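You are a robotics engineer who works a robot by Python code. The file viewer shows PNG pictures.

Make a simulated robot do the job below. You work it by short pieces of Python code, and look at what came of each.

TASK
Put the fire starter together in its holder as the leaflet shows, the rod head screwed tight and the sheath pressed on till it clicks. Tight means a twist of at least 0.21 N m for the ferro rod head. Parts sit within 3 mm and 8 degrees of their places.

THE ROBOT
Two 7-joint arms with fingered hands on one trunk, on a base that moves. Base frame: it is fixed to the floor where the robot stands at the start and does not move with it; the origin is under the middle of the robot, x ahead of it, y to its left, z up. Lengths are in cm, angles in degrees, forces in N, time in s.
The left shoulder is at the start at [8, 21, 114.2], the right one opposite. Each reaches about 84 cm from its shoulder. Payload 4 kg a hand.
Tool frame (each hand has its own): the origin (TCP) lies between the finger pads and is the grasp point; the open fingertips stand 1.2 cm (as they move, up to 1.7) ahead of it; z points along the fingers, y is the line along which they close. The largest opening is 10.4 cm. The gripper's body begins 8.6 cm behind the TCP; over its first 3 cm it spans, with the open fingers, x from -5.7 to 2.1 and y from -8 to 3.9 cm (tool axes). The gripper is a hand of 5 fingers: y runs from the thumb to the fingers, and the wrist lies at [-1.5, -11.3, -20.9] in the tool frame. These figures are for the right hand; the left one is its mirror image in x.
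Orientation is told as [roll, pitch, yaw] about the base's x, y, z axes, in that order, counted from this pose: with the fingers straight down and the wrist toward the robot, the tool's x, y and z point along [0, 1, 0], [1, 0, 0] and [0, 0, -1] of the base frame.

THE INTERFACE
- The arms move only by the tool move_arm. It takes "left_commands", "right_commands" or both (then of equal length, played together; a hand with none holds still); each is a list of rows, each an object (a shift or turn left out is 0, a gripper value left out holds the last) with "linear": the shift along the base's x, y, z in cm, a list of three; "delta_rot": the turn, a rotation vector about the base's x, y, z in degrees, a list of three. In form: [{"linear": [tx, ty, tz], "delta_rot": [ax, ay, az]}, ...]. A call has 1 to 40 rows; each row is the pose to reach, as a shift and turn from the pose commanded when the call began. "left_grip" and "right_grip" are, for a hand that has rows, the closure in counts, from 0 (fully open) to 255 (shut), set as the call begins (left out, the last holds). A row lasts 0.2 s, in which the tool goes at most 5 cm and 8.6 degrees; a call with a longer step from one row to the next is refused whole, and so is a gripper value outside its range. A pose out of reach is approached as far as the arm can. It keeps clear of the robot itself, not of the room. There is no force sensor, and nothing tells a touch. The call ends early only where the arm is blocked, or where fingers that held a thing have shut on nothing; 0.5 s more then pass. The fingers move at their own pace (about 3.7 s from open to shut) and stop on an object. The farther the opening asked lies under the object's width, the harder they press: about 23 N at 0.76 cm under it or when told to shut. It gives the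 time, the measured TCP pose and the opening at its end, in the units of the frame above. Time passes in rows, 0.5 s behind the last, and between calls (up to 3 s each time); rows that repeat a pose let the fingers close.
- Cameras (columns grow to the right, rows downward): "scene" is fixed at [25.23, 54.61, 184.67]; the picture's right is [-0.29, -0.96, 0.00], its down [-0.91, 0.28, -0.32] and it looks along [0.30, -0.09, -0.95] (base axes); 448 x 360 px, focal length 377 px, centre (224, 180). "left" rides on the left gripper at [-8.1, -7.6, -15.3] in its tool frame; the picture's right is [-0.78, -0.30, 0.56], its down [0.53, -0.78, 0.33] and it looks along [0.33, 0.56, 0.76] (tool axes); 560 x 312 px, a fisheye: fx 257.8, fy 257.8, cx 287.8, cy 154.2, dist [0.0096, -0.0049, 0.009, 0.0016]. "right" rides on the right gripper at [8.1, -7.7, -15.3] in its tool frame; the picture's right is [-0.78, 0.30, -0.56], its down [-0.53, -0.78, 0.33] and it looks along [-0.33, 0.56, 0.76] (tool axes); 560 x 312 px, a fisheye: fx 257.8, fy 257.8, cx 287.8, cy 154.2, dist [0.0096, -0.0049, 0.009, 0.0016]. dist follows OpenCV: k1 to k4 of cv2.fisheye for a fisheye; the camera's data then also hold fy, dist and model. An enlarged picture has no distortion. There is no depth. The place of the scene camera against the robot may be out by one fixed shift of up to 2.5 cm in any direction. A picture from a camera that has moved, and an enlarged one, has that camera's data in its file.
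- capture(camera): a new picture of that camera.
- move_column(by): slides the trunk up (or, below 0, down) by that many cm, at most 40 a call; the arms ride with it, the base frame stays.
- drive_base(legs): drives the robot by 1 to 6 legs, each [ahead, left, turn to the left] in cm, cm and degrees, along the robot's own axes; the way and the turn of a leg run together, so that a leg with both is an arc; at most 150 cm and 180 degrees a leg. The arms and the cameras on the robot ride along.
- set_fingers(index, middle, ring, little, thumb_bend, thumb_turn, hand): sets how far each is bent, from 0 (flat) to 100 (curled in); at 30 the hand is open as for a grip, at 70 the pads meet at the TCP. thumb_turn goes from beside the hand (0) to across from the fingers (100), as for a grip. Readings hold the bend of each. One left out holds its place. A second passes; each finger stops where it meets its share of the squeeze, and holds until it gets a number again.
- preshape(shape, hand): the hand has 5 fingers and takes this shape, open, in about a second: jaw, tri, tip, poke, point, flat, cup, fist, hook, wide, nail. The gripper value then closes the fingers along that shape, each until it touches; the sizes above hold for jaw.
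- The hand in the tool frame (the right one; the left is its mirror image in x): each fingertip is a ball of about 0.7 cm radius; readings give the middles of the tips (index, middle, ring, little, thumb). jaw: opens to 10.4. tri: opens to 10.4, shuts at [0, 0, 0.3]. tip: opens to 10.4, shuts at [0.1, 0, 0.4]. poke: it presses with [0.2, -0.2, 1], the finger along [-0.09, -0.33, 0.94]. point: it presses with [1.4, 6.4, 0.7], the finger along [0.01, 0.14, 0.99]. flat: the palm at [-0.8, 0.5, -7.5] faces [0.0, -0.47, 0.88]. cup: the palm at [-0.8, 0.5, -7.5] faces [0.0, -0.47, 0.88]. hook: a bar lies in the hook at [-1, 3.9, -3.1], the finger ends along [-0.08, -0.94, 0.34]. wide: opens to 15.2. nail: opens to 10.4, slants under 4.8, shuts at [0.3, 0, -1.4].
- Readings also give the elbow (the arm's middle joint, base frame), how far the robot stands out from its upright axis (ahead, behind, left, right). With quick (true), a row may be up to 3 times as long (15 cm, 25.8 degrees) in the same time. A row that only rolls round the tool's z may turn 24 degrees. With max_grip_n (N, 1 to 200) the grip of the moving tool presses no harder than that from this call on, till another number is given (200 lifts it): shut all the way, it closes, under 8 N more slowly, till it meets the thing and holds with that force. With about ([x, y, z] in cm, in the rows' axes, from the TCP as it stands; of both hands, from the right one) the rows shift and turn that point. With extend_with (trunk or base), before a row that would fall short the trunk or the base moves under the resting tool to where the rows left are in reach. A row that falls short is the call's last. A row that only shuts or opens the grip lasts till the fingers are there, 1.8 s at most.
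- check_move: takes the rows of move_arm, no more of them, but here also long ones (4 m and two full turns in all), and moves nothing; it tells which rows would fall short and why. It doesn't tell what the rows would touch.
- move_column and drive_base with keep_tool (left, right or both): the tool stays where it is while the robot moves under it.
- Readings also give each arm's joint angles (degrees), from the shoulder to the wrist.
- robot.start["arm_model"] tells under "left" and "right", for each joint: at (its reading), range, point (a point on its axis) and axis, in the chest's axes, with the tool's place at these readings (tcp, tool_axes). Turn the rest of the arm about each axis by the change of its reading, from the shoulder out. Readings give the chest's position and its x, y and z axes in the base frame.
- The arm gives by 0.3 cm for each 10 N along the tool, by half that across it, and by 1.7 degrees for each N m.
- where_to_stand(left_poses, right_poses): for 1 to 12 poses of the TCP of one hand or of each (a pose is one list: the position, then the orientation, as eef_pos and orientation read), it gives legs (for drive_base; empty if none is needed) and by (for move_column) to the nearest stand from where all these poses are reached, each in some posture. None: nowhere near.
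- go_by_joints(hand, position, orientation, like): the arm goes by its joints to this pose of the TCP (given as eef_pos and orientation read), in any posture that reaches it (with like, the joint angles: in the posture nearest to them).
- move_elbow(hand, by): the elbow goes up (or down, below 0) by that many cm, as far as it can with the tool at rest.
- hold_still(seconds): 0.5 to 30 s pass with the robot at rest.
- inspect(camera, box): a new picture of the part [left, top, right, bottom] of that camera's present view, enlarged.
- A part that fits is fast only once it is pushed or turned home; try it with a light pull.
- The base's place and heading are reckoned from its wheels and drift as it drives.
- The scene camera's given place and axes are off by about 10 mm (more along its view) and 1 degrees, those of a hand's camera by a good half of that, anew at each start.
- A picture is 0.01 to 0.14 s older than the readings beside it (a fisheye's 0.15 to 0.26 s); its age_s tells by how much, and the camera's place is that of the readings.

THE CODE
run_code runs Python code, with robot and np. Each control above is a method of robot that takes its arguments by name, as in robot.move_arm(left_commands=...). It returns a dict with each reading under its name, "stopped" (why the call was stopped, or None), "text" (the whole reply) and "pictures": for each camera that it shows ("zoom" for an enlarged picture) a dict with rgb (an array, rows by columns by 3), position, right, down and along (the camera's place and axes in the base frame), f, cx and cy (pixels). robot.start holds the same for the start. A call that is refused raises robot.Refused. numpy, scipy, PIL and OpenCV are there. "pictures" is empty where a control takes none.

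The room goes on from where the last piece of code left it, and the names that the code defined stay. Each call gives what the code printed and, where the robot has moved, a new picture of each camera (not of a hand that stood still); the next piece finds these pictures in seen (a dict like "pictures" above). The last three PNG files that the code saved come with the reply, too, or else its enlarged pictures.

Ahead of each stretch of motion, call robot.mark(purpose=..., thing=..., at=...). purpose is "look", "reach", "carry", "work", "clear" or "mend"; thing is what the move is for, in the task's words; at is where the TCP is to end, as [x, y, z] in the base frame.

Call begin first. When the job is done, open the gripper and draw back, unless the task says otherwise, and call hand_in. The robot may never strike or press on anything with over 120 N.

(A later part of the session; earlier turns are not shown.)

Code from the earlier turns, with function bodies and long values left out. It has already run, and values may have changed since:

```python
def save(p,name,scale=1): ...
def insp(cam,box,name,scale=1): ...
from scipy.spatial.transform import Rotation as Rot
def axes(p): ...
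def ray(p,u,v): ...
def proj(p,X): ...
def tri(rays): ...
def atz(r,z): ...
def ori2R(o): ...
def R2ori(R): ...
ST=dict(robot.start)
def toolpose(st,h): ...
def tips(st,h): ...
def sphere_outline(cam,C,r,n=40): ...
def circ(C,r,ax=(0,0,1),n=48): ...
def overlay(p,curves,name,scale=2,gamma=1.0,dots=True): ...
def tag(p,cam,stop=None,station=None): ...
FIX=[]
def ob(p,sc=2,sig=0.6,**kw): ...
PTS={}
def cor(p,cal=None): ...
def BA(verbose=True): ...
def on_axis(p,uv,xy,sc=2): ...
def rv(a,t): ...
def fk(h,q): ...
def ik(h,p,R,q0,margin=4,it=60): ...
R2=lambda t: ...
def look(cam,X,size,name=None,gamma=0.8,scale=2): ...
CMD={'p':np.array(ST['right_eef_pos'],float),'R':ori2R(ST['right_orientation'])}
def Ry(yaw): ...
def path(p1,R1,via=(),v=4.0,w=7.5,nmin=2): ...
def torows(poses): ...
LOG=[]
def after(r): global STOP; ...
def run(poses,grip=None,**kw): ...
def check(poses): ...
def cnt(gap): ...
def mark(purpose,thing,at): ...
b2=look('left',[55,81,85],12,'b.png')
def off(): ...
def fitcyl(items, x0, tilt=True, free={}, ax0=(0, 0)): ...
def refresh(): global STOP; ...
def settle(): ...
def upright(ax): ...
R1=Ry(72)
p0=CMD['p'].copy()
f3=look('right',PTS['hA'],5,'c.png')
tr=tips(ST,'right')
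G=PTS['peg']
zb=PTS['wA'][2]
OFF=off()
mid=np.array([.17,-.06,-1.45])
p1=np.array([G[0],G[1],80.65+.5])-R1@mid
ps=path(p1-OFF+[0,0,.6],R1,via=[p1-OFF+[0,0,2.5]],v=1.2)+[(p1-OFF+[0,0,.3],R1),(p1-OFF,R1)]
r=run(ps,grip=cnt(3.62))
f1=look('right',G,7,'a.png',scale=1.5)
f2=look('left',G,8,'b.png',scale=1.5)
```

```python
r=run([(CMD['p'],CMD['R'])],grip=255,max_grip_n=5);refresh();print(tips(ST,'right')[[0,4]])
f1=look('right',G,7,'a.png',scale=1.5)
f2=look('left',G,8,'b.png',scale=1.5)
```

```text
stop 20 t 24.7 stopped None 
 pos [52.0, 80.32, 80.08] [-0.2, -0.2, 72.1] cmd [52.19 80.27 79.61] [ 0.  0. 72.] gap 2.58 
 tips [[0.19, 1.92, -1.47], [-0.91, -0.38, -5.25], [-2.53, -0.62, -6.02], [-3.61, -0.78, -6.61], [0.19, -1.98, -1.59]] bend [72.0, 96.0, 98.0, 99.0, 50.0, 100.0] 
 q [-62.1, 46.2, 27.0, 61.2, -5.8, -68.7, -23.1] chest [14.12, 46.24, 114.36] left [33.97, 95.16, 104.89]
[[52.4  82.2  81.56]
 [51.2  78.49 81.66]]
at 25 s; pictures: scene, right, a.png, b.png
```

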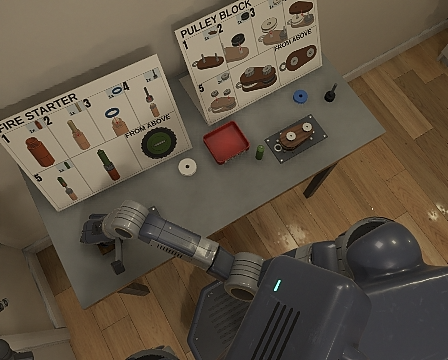

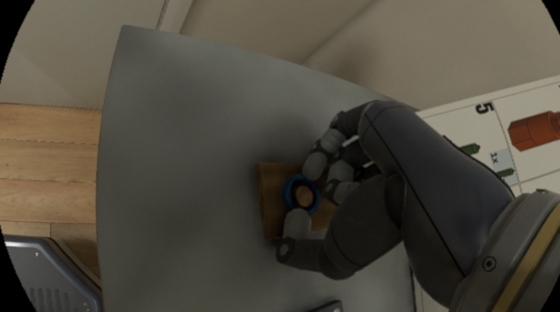

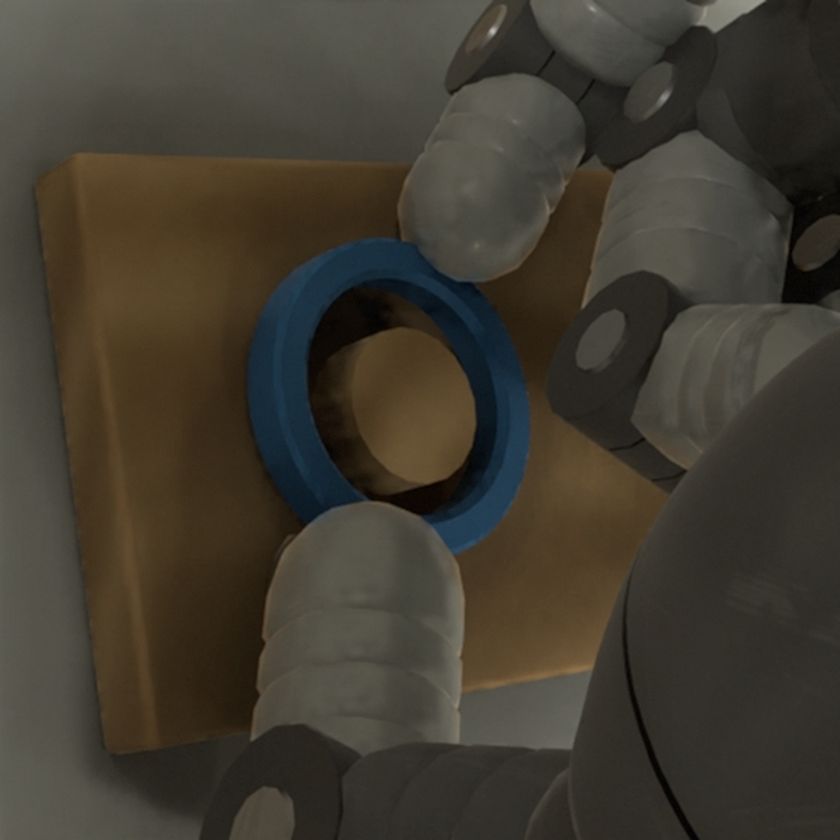

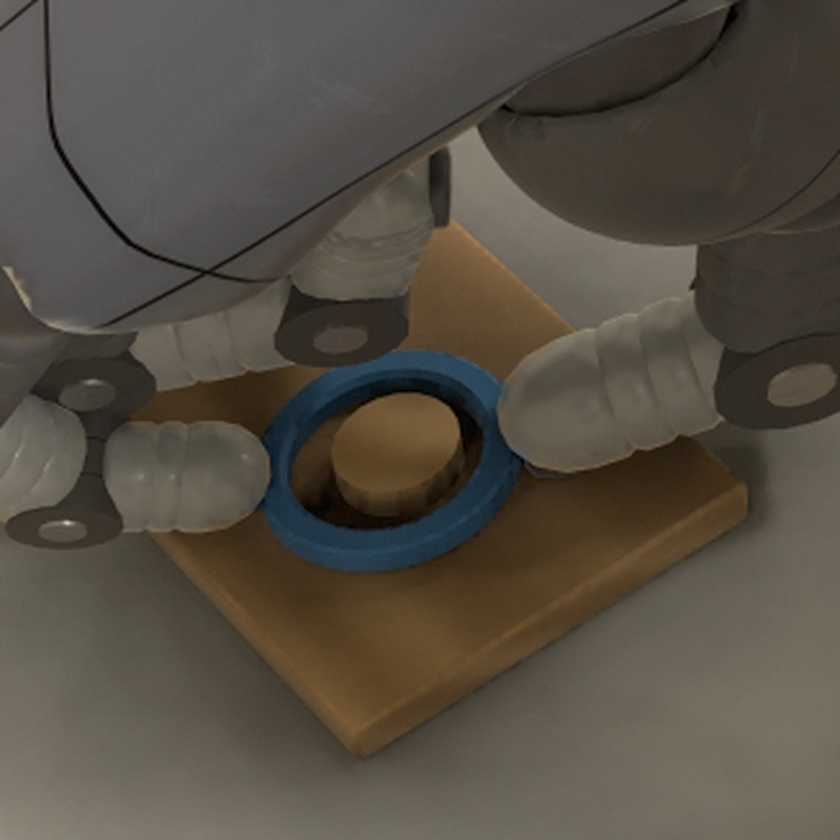

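```python
B=PTS['btop']
mark('carry','blue O-ring',[B[0],B[1],86])
p0=CMD['p'].copy()
r=run([(p0+[0,0,z],R1) for z in (.5,1.2,2.0,2.8)]);refresh()
f1=look('right',G+[0,0,2],7,'a.png',scale=1.5)
f2=look('left',G+[0,0,2],8,'b.png',scale=1.5)
```

```text
stop 22 t 25.9 stopped None 
 pos [52.08, 80.13, 82.73] [-0.2, 0.0, 72.2] cmd [52.19 80.27 82.41] [ 0.  0. 72.] gap 2.45 
 tips [[0.18, 1.84, -1.4], [-0.92, -0.33, -5.63], [-2.5, -0.54, -6.41], [-3.73, -0.55, -6.88], [0.25, -1.99, -1.52]] bend [72.0, 100.0, 100.0, 100.0, 50.0, 100.0] 
 q [-61.9, 48.1, 26.2, 63.6, -6.4, -72.9, -22.6] chest [14.14, 46.27, 114.36] left [33.98, 95.18, 104.89]
at 26 s; pictures: scene, right, a.png, b.png
```

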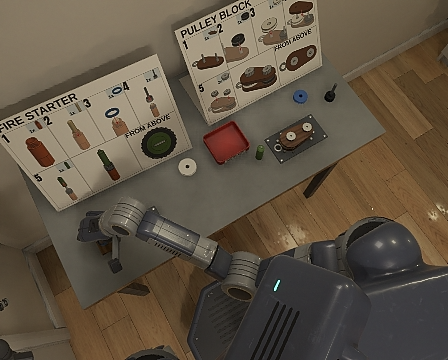

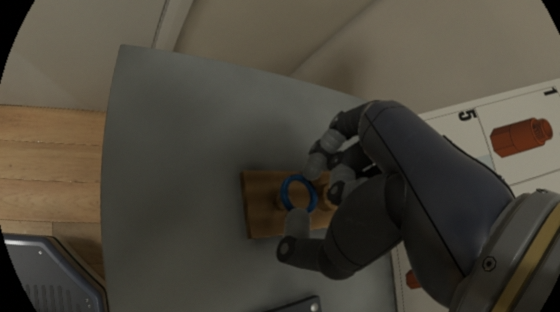

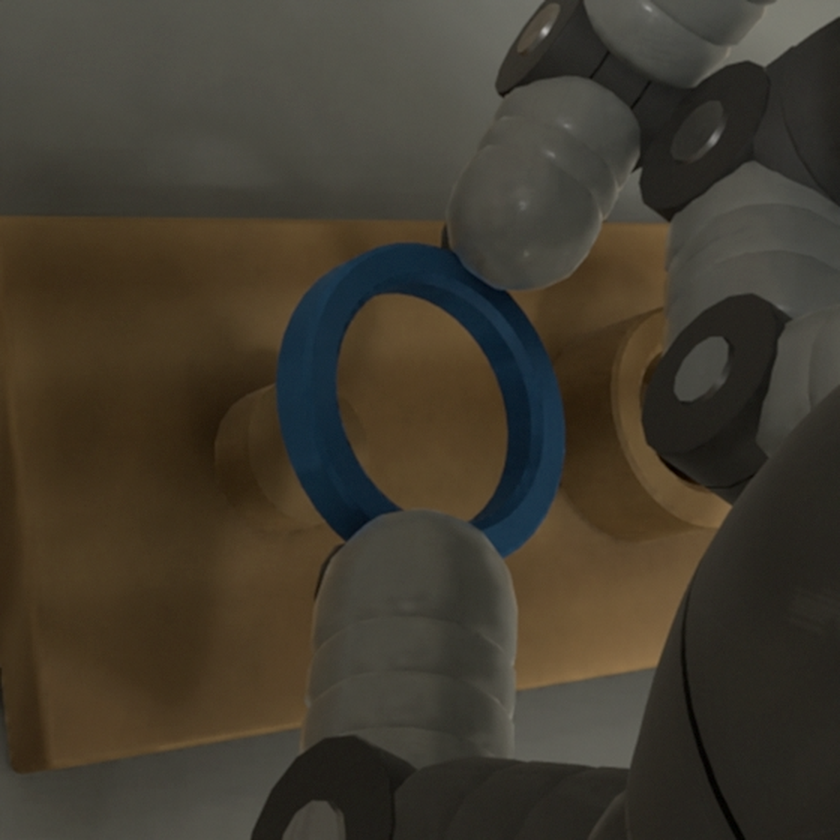

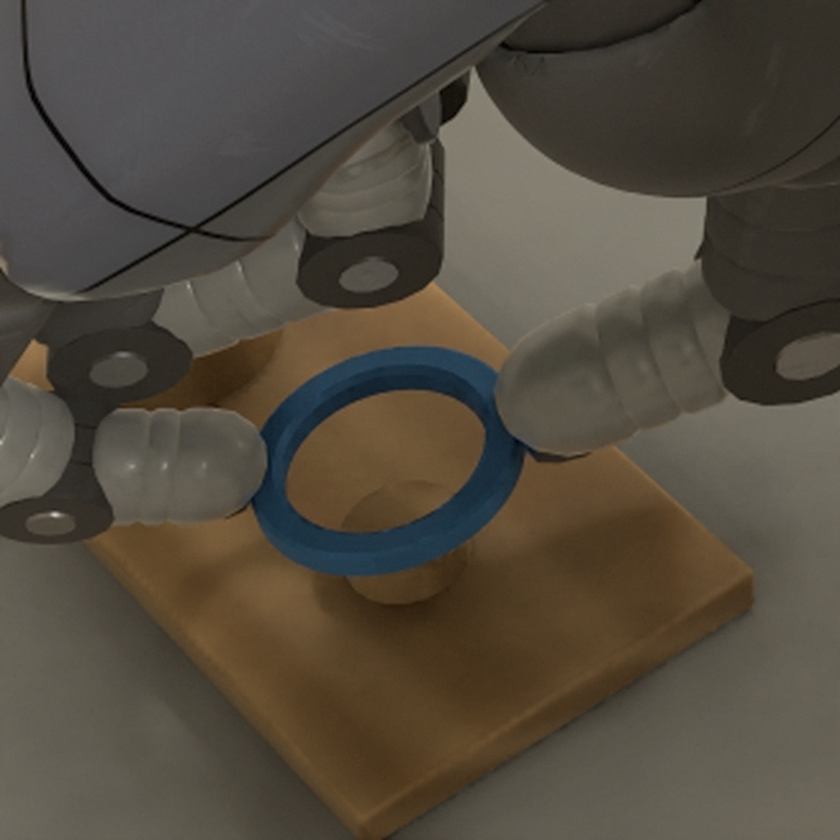

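```python
OFF=np.array([-.13,-.3,.07])
p1=B-R1@[.2,-.05,0];p1[2]=87.95
p0=CMD['p'].copy()
ps=path(p1-OFF,R1,via=[p0+[0,0,8],p0+[0,0,10],p1-OFF+[0,0,3.5]],v=2.2)
print(np.array([p for p,_ in ps]))
r=run(ps);settle()
g1=look('right',B+[0,0,0],8,'a.png')
g2=look('left',B+[0,0,0],8,'b.png')
g3=look('scene',B+[0,0,1],11,'c.png')
```

```text
[[52.19 80.27 83.13]
 [52.19 80.25 84.57]
 [52.22 80.09 86.72]
 [52.33 79.48 88.77]
 [52.6  77.99 90.26]
 [52.96 75.97 90.86]
 [53.34 73.85 90.85]
 [53.71 71.77 90.43]
 [54.05 69.83 89.57]
 [54.23 68.84 88.57]
 [54.26 68.67 87.88]]
stop 24 t 28.4 stopped None 
 pos [54.09, 68.61, 88.07] [0.2, 0.1, 72.3] cmd [54.26 68.67 87.88] [ 0.  0. 72.] gap 2.45 
 tips [[0.18, 1.84, -1.4], [-0.92, -0.33, -5.63], [-2.5, -0.54, -6.41], [-3.73, -0.55, -6.88], [0.25, -1.99, -1.52]] bend [72.0, 100.0, 100.0, 100.0, 50.0, 100.0] 
 q [-57.6, 41.4, 30.0, 89.5, -0.8, -94.0, -31.7] chest [14.03, 46.33, 114.33] left [33.99, 95.19, 104.88]
stop 25 t 28.9 stopped None 
 pos [54.09, 68.64, 88.09] [0.1, 0.2, 72.3] cmd [54.26 68.67 87.88] [ 0.  0. 72.] gap 2.45 
 tips [[0.18, 1.84, -1.4], [-0.92, -0.33, -5.63], [-2.5, -0.54, -6.41], [-3.73, -0.55, -6.88], [0.25, -1.99, -1.52]] bend [72.0, 100.0, 100.0, 100.0, 50.0, 100.0] 
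 q [-57.7, 41.4, 30.0, 89.5, -0.8, -94.0, -31.6] chest [14.02, 46.33, 114.33] left [33.99, 95.18, 104.88]
at 29 s; pictures: scene, right, a.png, b.png, c.png
```

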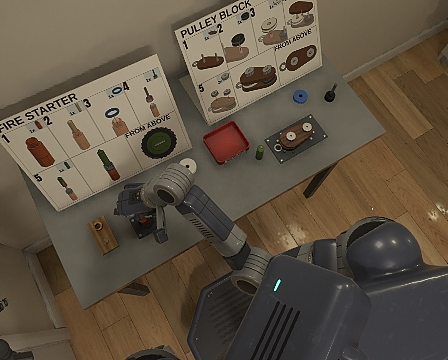

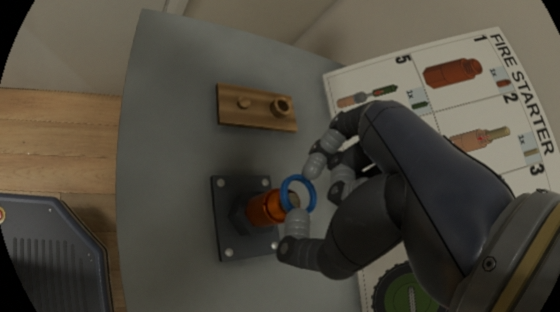

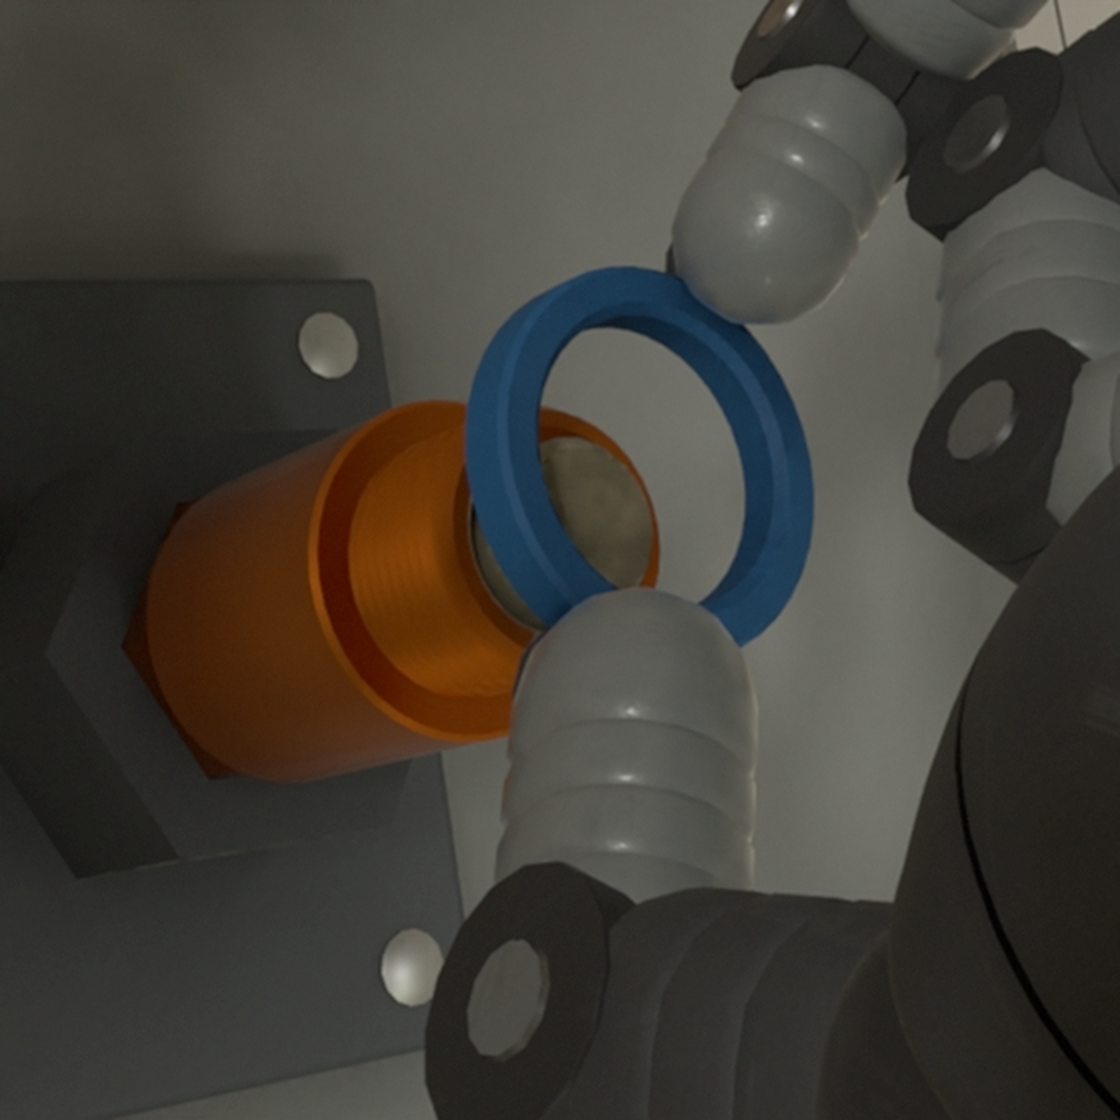

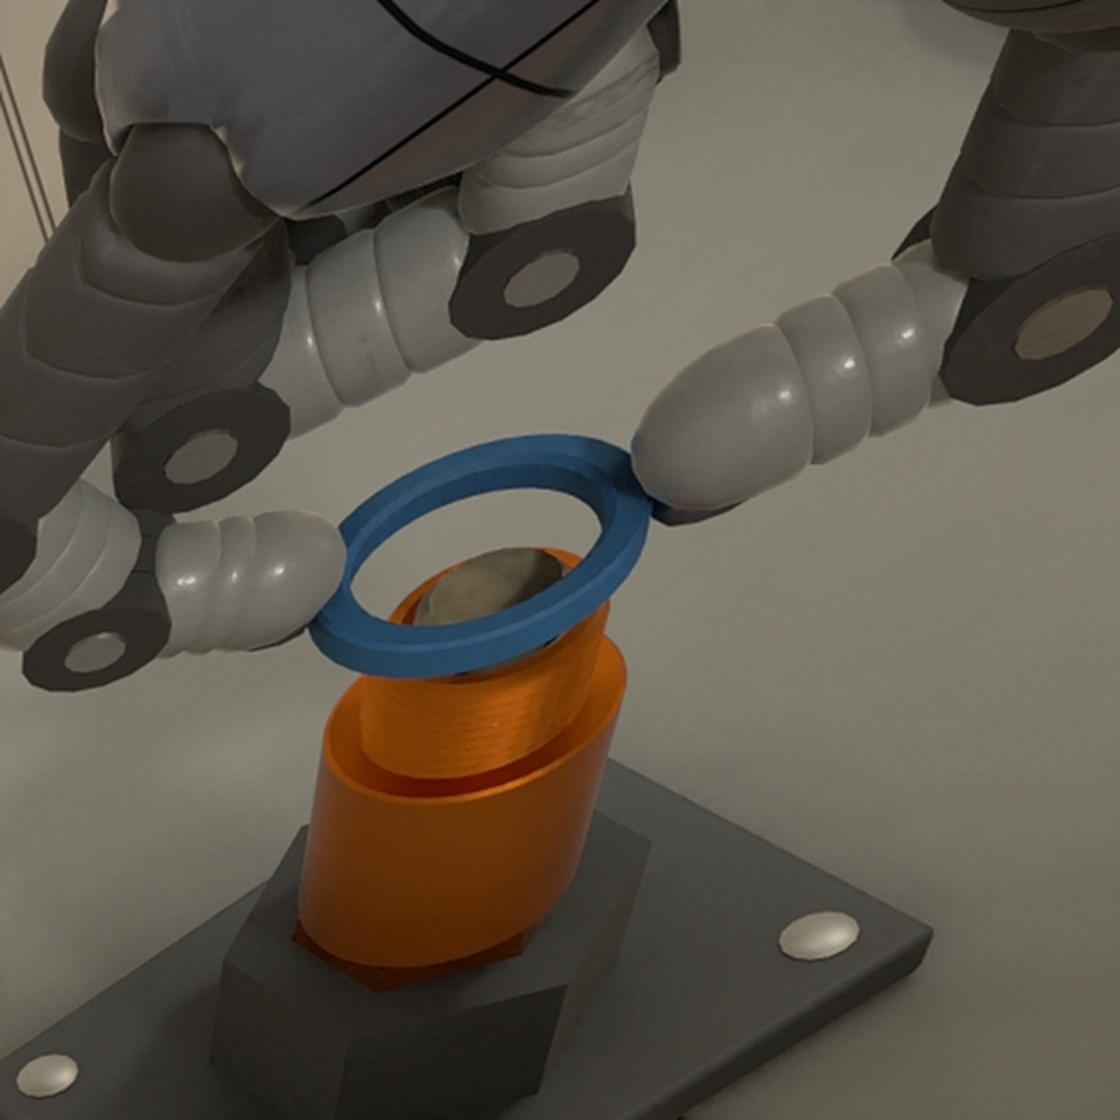

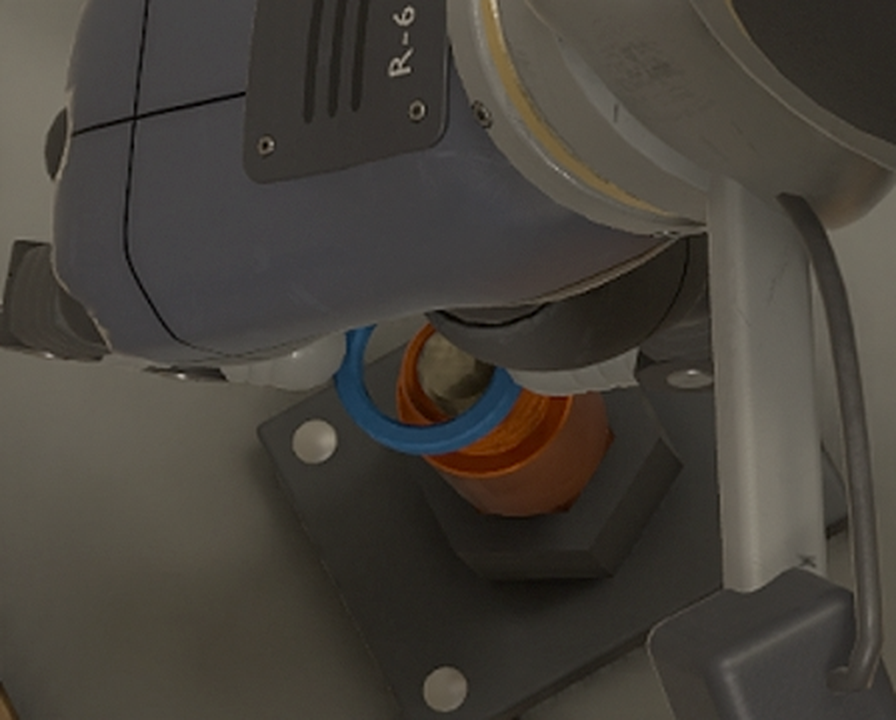

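```python
ob(g1,sig=1,hA=(328,345),hD=(413,967));ob(g2,sig=1,hA=(47,1075),hC=(819,936));ob(g3,hA=(314,441),hB=(445,689))
BA(['btop'])
B=PTS['btop']
Bn,_=fitcyl([(g1,-1.43,'ro',[(308,560),(322,480),(372,418),(430,400),(325,640),(380,716),(460,742)]),
 (g1,-.06,'rn',[(560,410),(620,448),(652,505),(660,555)]),
 (g2,-1.43,'ro',[(324,745),(340,780),(410,804),(500,792),(580,752),(627,680),(345,690)]),
 (g2,-.06,'rn',[(400,604),(430,578),(565,549)]),
 (g3,-1.43,'ro',[(445,470),(490,478),(540,458),(568,420)])],B,tilt=False,free={'ro':1.37,'rn':.97})
Gc,ax=fitcyl([(g1,-.18,'ro',[(466,440),(478,365),(510,316),(478,520),(510,590),(540,622)]),
 (g1,.18,'ro',[(630,266),(770,360),(803,430),(814,505),(800,575),(765,628)]),
 (g1,.18,'ri',[(538,430),(550,368),(555,510),(590,565)]),
 (g1,-.18,'ri',[(660,345),(715,398),(745,480),(738,550)]),
 (g2,-.18,'ro',[(320,654),(360,674),(420,678),(500,661),(580,621),(630,573)]),
 (g2,.18,'ro',[(370,495),(440,456),(500,438),(560,434),(610,444)]),
 (g2,.18,'ri',[(365,612),(420,627),(490,615),(560,578),(595,545)]),
 (g2,-.18,'ri',[(380,545),(440,505),(520,487),(575,496)]),
 (g3,-.18,'ro',[(365,434),(420,455),(470,442),(505,415)]),(g3,.18,'ri',[(363,370),(380,410),(420,425),(465,411)])],B+[0,0,1.25],free={'ro':1.45,'ri':1.07})
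print(Gc-Bn)
```

```text
cost 48.9 n 207
('cam', 'scene') [-0.14 -0.26  1.6   0.39 -0.05  0.01] +- [0.24 0.32 0.16 0.17 0.13 0.14]
('cam', 'left') [ 0.44  0.55 -0.8   0.1   0.11 -0.17] +- [0.09 0.08 0.1  0.14 0.11 0.12]
('station', 0) [-0.25 -0.29 -0.49] +- [0.17 0.16 0.12]
('cam', 'right') [-0.57  0.11  0.6  -0.23  0.25  0.15] +- [0.05 0.06 0.08 0.13 0.11 0.11]
btop [53.93 68.37 87.7 ] +- [0.05 0.03 0.08]
C [53.9  68.37 87.72] +- [0.01 0.01 0.02] tilt deg [-0. -0.] +- [0.01 0.01] {'ro': 1.385, 'rn': 1.013} rms 0.012
C [53.92 68.69 88.82] +- [0.01 0.01 0.01] tilt deg [0.32 2.71] +- [0.61 0.43] {'ro': 1.461, 'ri': 1.079} rms 0.017
[0.02 0.32 1.1 ]
at 29 s; pictures: none, as the robot has not moved
```

```python
def grab(C,ax):
    p,R=toolpose(ST,'right');return R.T@(C-p),R.T@ax
def where(h):
    p,R=toolpose(ST,'right');return p+R@h[0],R@h[1]
H=grab(Gc,ax)
Q=upright(ax);pm=np.array(ST['right_eef_pos']);OFF=off()
pa=Bn+[0,0,.42]+Q@(pm-Gc)-OFF;Ra=Q@CMD['R']
mark('carry','blue O-ring',pa+OFF-[0,0,1.5])
r=run(path(pa,Ra,nmin=3))
c,a=where(H);print(c-Bn,np.degrees(a[:2]))
```

```text
stop 27 t 29.8 stopped None 
 pos [54.08, 68.22, 87.41] [0.8, -2.5, 72.1] cmd [54.25 68.38 87.2 ] [ 0.53 -2.68 71.99] gap 2.45 
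 tips [[0.18, 1.84, -1.4], [-0.92, -0.33, -5.63], [-2.5, -0.54, -6.41], [-3.73, -0.55, -6.88], [0.25, -1.99, -1.52]] bend [72.0, 100.0, 100.0, 100.0, 50.0, 100.0] 
 q [-58.0, 38.6, 31.3, 91.3, 2.1, -91.4, -32.3] chest [14.02, 46.32, 114.33] left [33.99, 95.17, 104.89]
[ 0.01 -0.14  0.42] [ 0.17 -0.08]
at 30 s; pictures: scene, right
```

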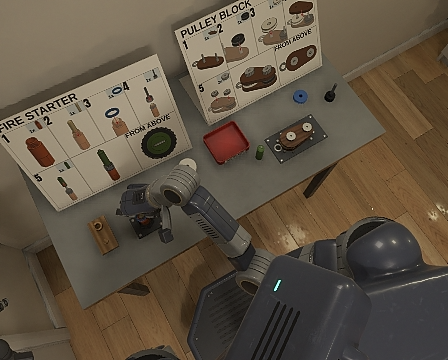

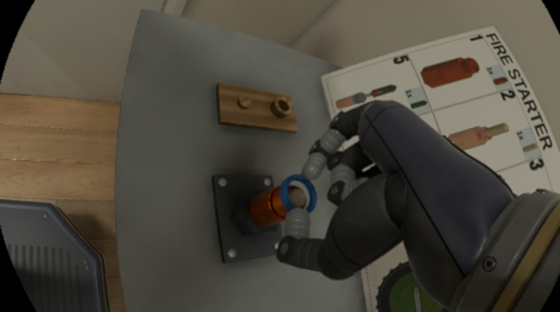

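```python
p0=CMD['p'].copy()
r=run([(p0+d,Ra) for d in ([0,.12,-.08],[0,.12,-.22],[0,.12,-.42],[0,.12,-.65],[0,.12,-.85])]);refresh()
c,a=where(H);print(c-Bn,np.degrees(a[:2]))
g1=look('right',B+[0,0,0],8,'a.png',scale=1.5)
g2=look('left',B+[0,0,0],8,'b.png',scale=1.5)
```

```text
stop 28 t 31.1 stopped None 
 pos [54.2, 68.28, 86.67] [0.8, -2.5, 72.1] cmd [54.25 68.5  86.35] [ 0.53 -2.68 71.99] gap 2.48 
 tips [[0.18, 1.84, -1.4], [-0.92, -0.33, -5.63], [-2.5, -0.54, -6.41], [-3.73, -0.55, -6.88], [0.21, -2.01, -1.59]] bend [72.0, 100.0, 100.0, 100.0, 50.0, 100.0] 
 q [-58.2, 37.7, 31.5, 91.0, 2.5, -90.2, -32.3] chest [14.08, 46.27, 114.18] left [34.0, 95.15, 104.89]
[ 0.13 -0.08 -0.32] [ 0.17 -0.08]
at 31 s; pictures: scene, right, a.png, b.png
```

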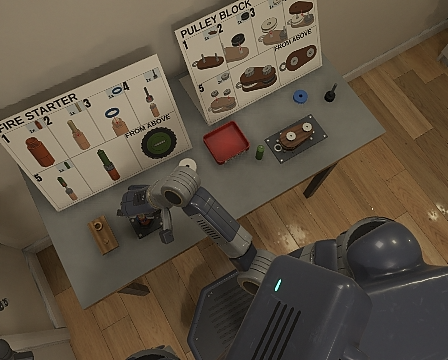

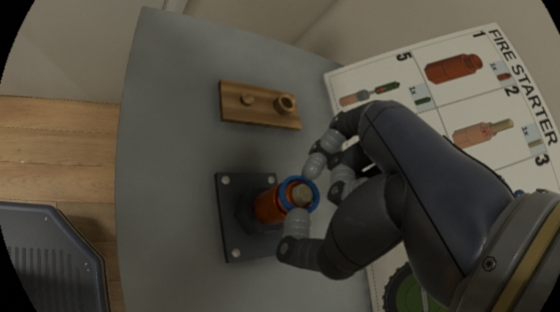

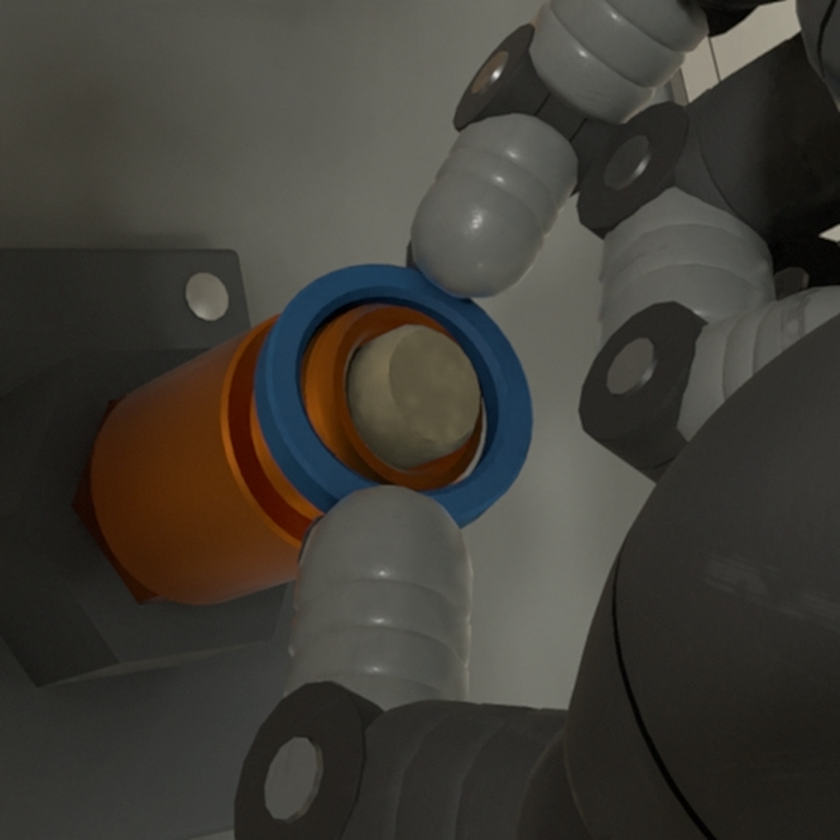

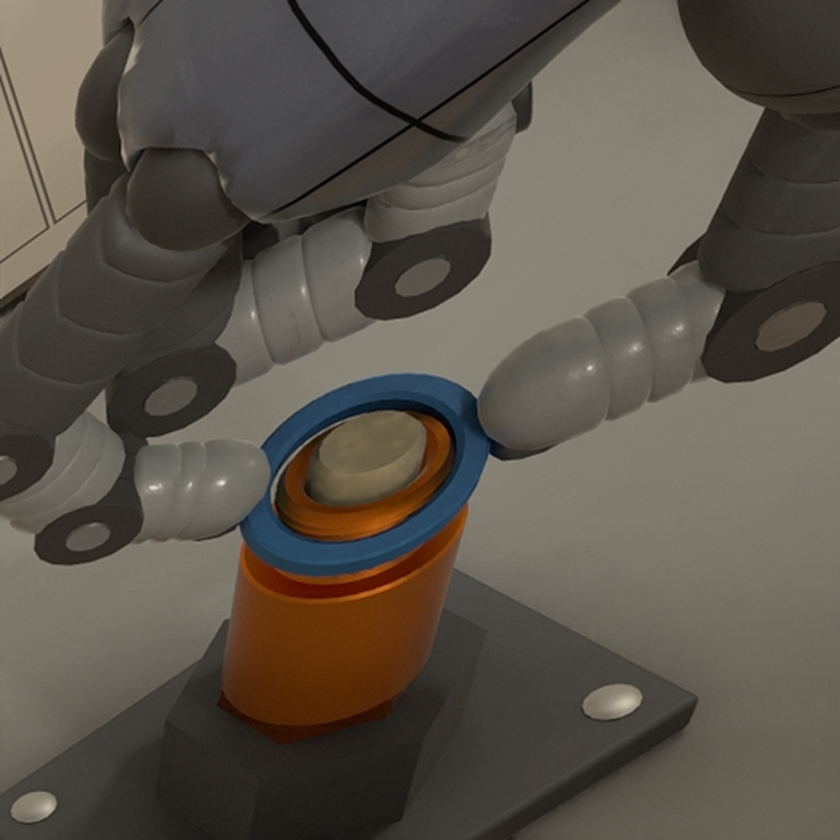

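```python
settle()
g1=look('right',B+[0,0,-.3],5.5,'a.png')
g2=look('left',B+[0,0,-.3],5.5,'b.png')
g3=look('scene',B+[0,0,0],8,'c.png')
```

```text
stop 30 t 31.6 stopped None 
 pos [54.19, 68.28, 86.63] [0.8, -2.5, 72.1] cmd [54.25 68.5  86.35] [ 0.53 -2.68 71.99] gap 2.47 
 tips [[0.18, 1.84, -1.4], [-0.92, -0.33, -5.63], [-2.5, -0.54, -6.41], [-3.73, -0.55, -6.88], [0.21, -2.01, -1.59]] bend [72.0, 100.0, 100.0, 100.0, 50.0, 100.0] 
 q [-58.2, 37.6, 31.5, 91.0, 2.5, -90.2, -32.3] chest [14.09, 46.28, 114.18] left [33.99, 95.15, 104.89]
at 32 s; pictures: scene, a.png, b.png, c.png
```

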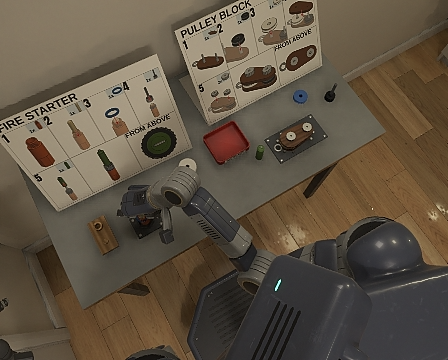

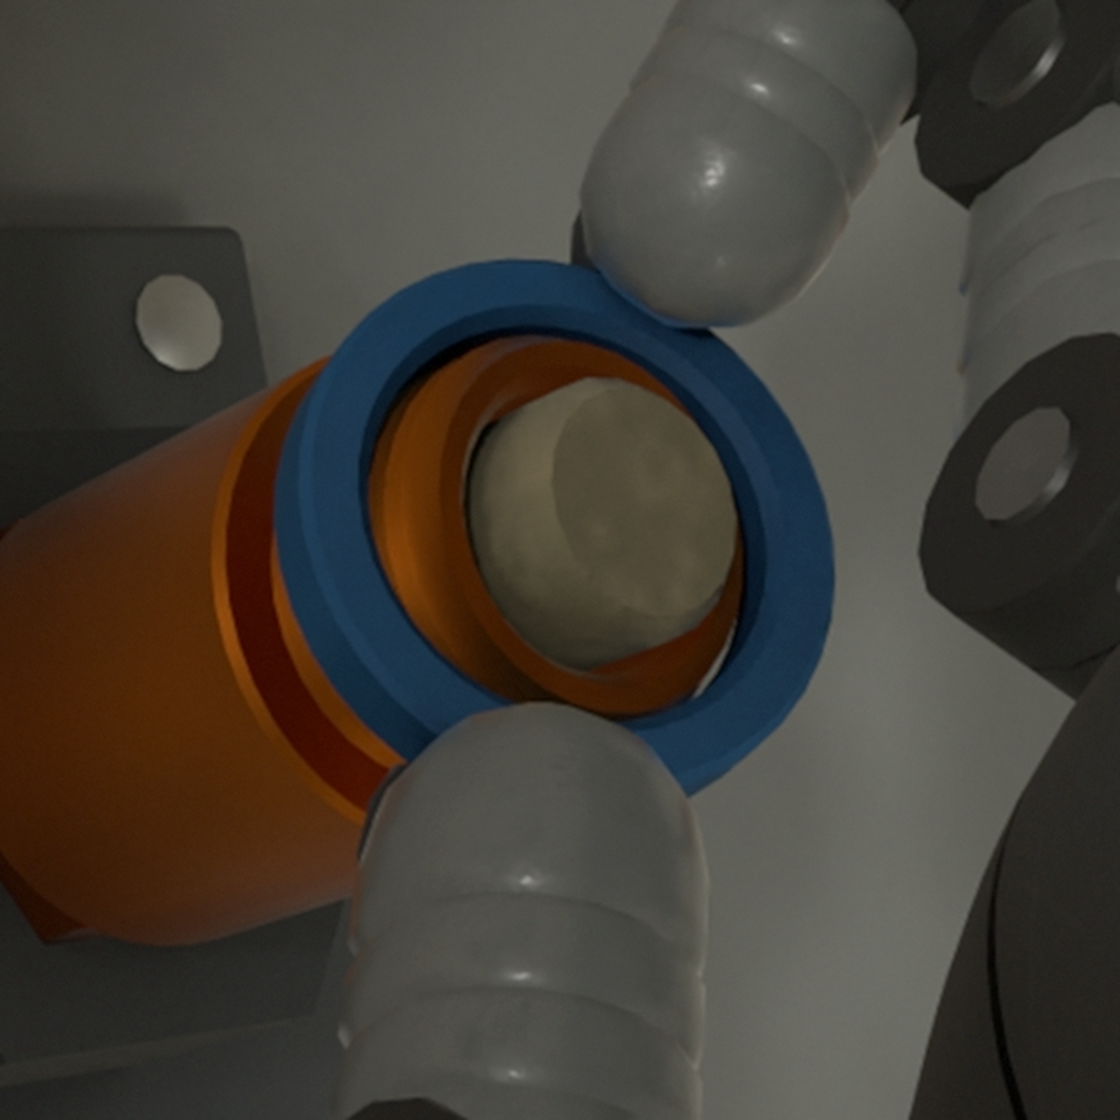

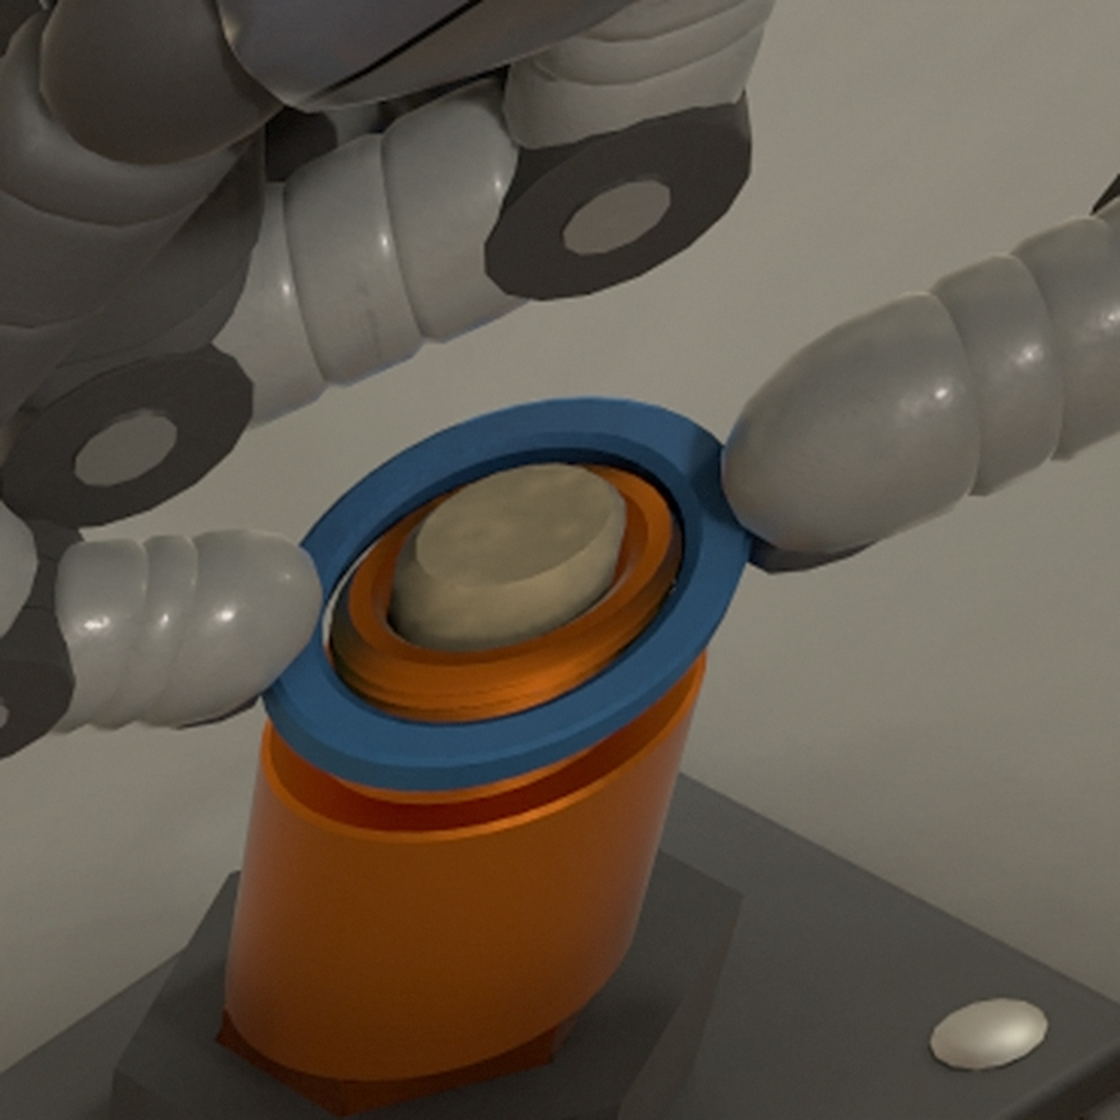

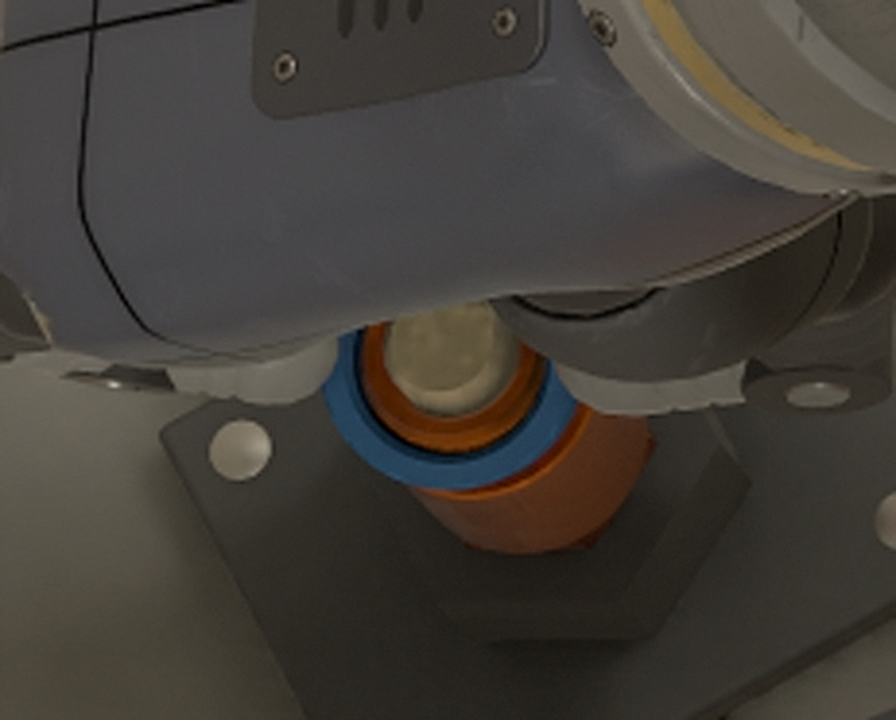

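```python
ob(g1,sig=1.5,hA=(179,322));ob(g2,sig=1.5,hC=(989,1033))
BA(['btop'])
B2,_=fitcyl([(g1,-1.43,'ro',[(211,560),(228,460),(280,385),(230,665),(290,765),(350,818)]),
 (g2,-1.43,'ro',[(262,755),(285,805),(350,838),(420,843),(520,825),(620,775),(690,710)]),
 (g3,-1.43,'ro',[(430,497),(480,499),(540,477),(580,430)])],B,tilt=False,free={'ro':1.37})
Gc,ax=fitcyl([(g1,-.18,'ro',[(274,510),(288,435),(290,610),(340,700),(395,752)]),
 (g1,.18,'ro',[(520,259),(770,388),(815,470),(835,575),(818,665),(760,743)]),
 (g1,.18,'ri',[(369,490),(385,425),(385,572),(430,645),(490,690)]),
 (g2,-.18,'ro',[(280,738),(340,781),(420,791),(520,772),(620,723),(690,665)]),
 (g2,.18,'ro',[(340,500),(430,437),(520,405),(600,397),(680,414)]),
 (g2,.18,'ri',[(345,685),(400,719),(470,720),(550,695),(620,652),(670,590)]),
 (g3,-.18,'ro',[(345,440),(400,483),(460,491),(520,474),(565,430)])],B+[0,0,-.35],free={'ro':1.46,'ri':1.08},ax0=(-.2,.05))
print(Gc-B2)
```

```text
cost 49.6 n 211
('cam', 'scene') [-0.14 -0.25  1.63  0.39 -0.06 -0.01] +- [0.24 0.32 0.15 0.17 0.13 0.14]
('cam', 'left') [ 0.44  0.55 -0.8   0.09  0.1  -0.18] +- [0.09 0.08 0.1  0.14 0.11 0.11]
('station', 0) [-0.23 -0.27 -0.49] +- [0.17 0.16 0.12]
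('cam', 'right') [-0.57  0.11  0.59 -0.22  0.24  0.13] +- [0.05 0.06 0.08 0.13 0.1  0.11]
btop [53.92 68.38 87.73] +- [0.05 0.03 0.08]
C [53.89 68.4  87.74] +- [0.02 0.01 0.02] tilt deg [0. 0.] +- [0.01 0.01] {'ro': 1.374} rms 0.013
C [53.9  68.43 87.46] +- [0.01 0.01 0.01] tilt deg [-12.96   5.28] +- [0.87 0.65] {'ro': 1.485, 'ri': 1.097} rms 0.02
[ 0.    0.03 -0.28]
at 32 s; pictures: none, as the robot has not moved
```

```python
Bn=B2;H=grab(Gc,ax)
Q=Rot.from_rotvec(Rot.from_matrix(upright(ax)).as_rotvec()*0.9).as_matrix();pm=np.array(ST['right_eef_pos']);OFF=np.array([-.12,-.19,.25])
pa=Bn+[0,0,-.42]+Q@(pm-Gc)-OFF;Ra=Q@CMD['R']
ps=path(pa,Ra,nmin=5)+[(pa+[0,0,-z],Ra) for z in (.2,.4,.55,.65)]
mark('carry','blue O-ring',ps[-1][0]+OFF)
r=run(ps);refresh()
c,a=where(H);print(c-Bn,np.degrees(a[:2]))
g1=look('right',B+[0,0,-.8],7,'a.png',scale=1.5)
g2=look('left',B+[0,0,-.8],7,'b.png',scale=1.5)
```

```text
stop 32 t 33.5 stopped None 
 pos [53.92, 68.36, 85.85] [12.6, -3.6, 71.5] cmd [54.13 68.51 85.54] [12.87 -3.5  71.32] gap 2.42 
 tips [[0.18, 1.84, -1.4], [-0.92, -0.33, -5.63], [-2.5, -0.54, -6.41], [-3.73, -0.55, -6.88], [0.24, -2.05, -1.48]] bend [71.0, 100.0, 100.0, 100.0, 50.0, 100.0] 
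 q [-56.2, 39.4, 38.0, 86.5, 10.5, -92.7, -32.9] chest [14.07, 46.31, 114.15] left [33.96, 95.17, 104.9]
[-0.1   0.04 -1.01] [-1.86  0.46]
at 34 s; pictures: scene, right, a.png, b.png
```

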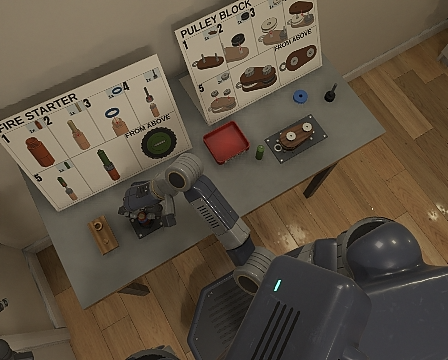

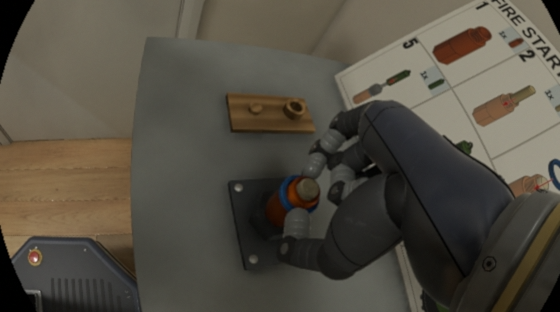

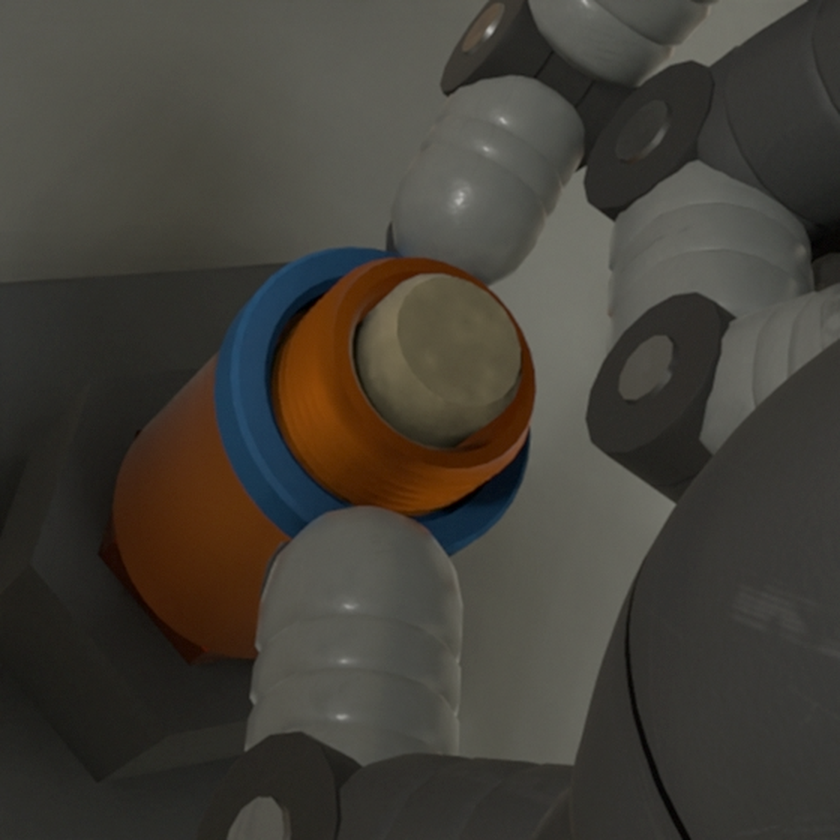

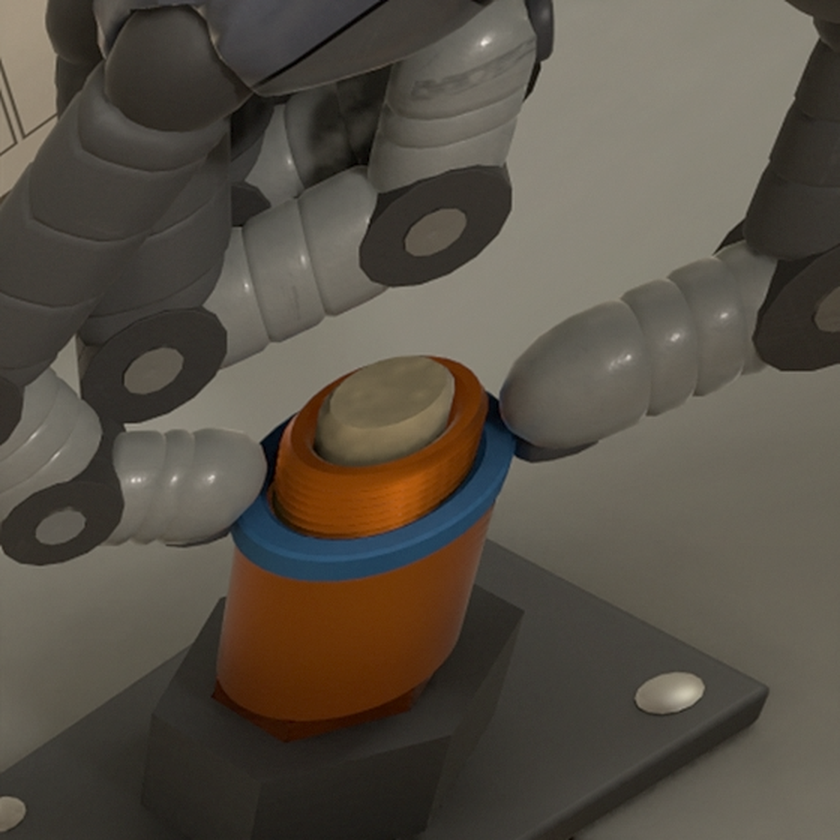

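```python
mark('clear','blue O-ring',CMD['p']+[0,0,5])
r=run([(CMD['p'],CMD['R'])],grip=cnt(4.2));refresh()
g2=look('left',B+[0,0,-.8],7,'b.png',scale=1.5)
K=PTS['rodtop'];print(K)
R2_=Ry(12);p0=CMD['p'].copy();p1=np.array([K[0],K[1],91.5])
ps=path(p0+[0,0,3.5],CMD['R'],nmin=3)[:-1]
CMD['p']=ps[-1][0].copy();ps+=path(p1,R2_,via=[p0+[0,0,12],p0+[0,-8,14],p1+[-4,10,7]],v=4.8);CMD['p']=p0
print(np.array([p for p,_ in ps]));check(ps)
# would the rod fit inside the hand? draw it into the earlier jaw pictures
st2=LOG[0][1];pp,RR=toolpose(st2,'right')
cs=[circ(pp+RR@[0,0,z],r_) for z,r_ in [(-5.9,.42),(-4,.42),(-.2,1.6),(1.45,1.6)]]
overlay(cor(b2),cs,'a.png',1.5,.8)
```

```text
stop 34 t 35.0 stopped None 
 pos [53.85, 68.44, 85.63] [12.6, -3.6, 71.5] cmd [54.13 68.51 85.54] [12.87 -3.5  71.32] gap 4.22 
 tips [[0.13, 2.84, -1.42], [-0.91, -0.46, -4.76], [-2.5, -0.57, -5.71], [-3.57, -0.8, -6.21], [0.02, -2.97, -1.45]] bend [64.0, 93.0, 96.0, 97.0, 41.0, 100.0] 
 q [-56.2, 39.2, 38.0, 86.5, 10.6, -92.6, -33.0] chest [14.23, 46.34, 114.25] left [33.99, 95.18, 104.89]
[75.87  4.88 87.33]
[[54.13 68.51 86.41]
 [54.13 68.51 88.16]
 [54.14 68.41 89.67]
 [54.29 67.37 92.48]
 [55.11 63.84 95.12]
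 [56.27 59.65 96.39]
 [57.58 55.36 97.07]
 [58.96 51.05 97.44]
 [60.39 46.75 97.6 ]
 [61.86 42.45 97.62]
 [63.36 38.17 97.51]
 [64.89 33.9  97.3 ]
 [66.43 29.64 96.99]
 [68.   25.4  96.57]
 [69.57 21.18 96.04]
 [71.16 16.98 95.37]
 [72.76 12.82 94.5 ]
 [74.34  8.74 93.32]
 [75.38  6.11 92.23]
 [75.87  4.88 91.5 ]]
every row is in reach
right fingertips at the last pose, as now bent (base frame): [[78.4, 5.5, 93.0], [75.5, 3.8, 96.4], [75.6, 2.2, 97.3], [75.6, 1.1, 97.8], [72.8, 4.3, 93.1]]
at 35 s; pictures: scene, right, b.png, a.png
```

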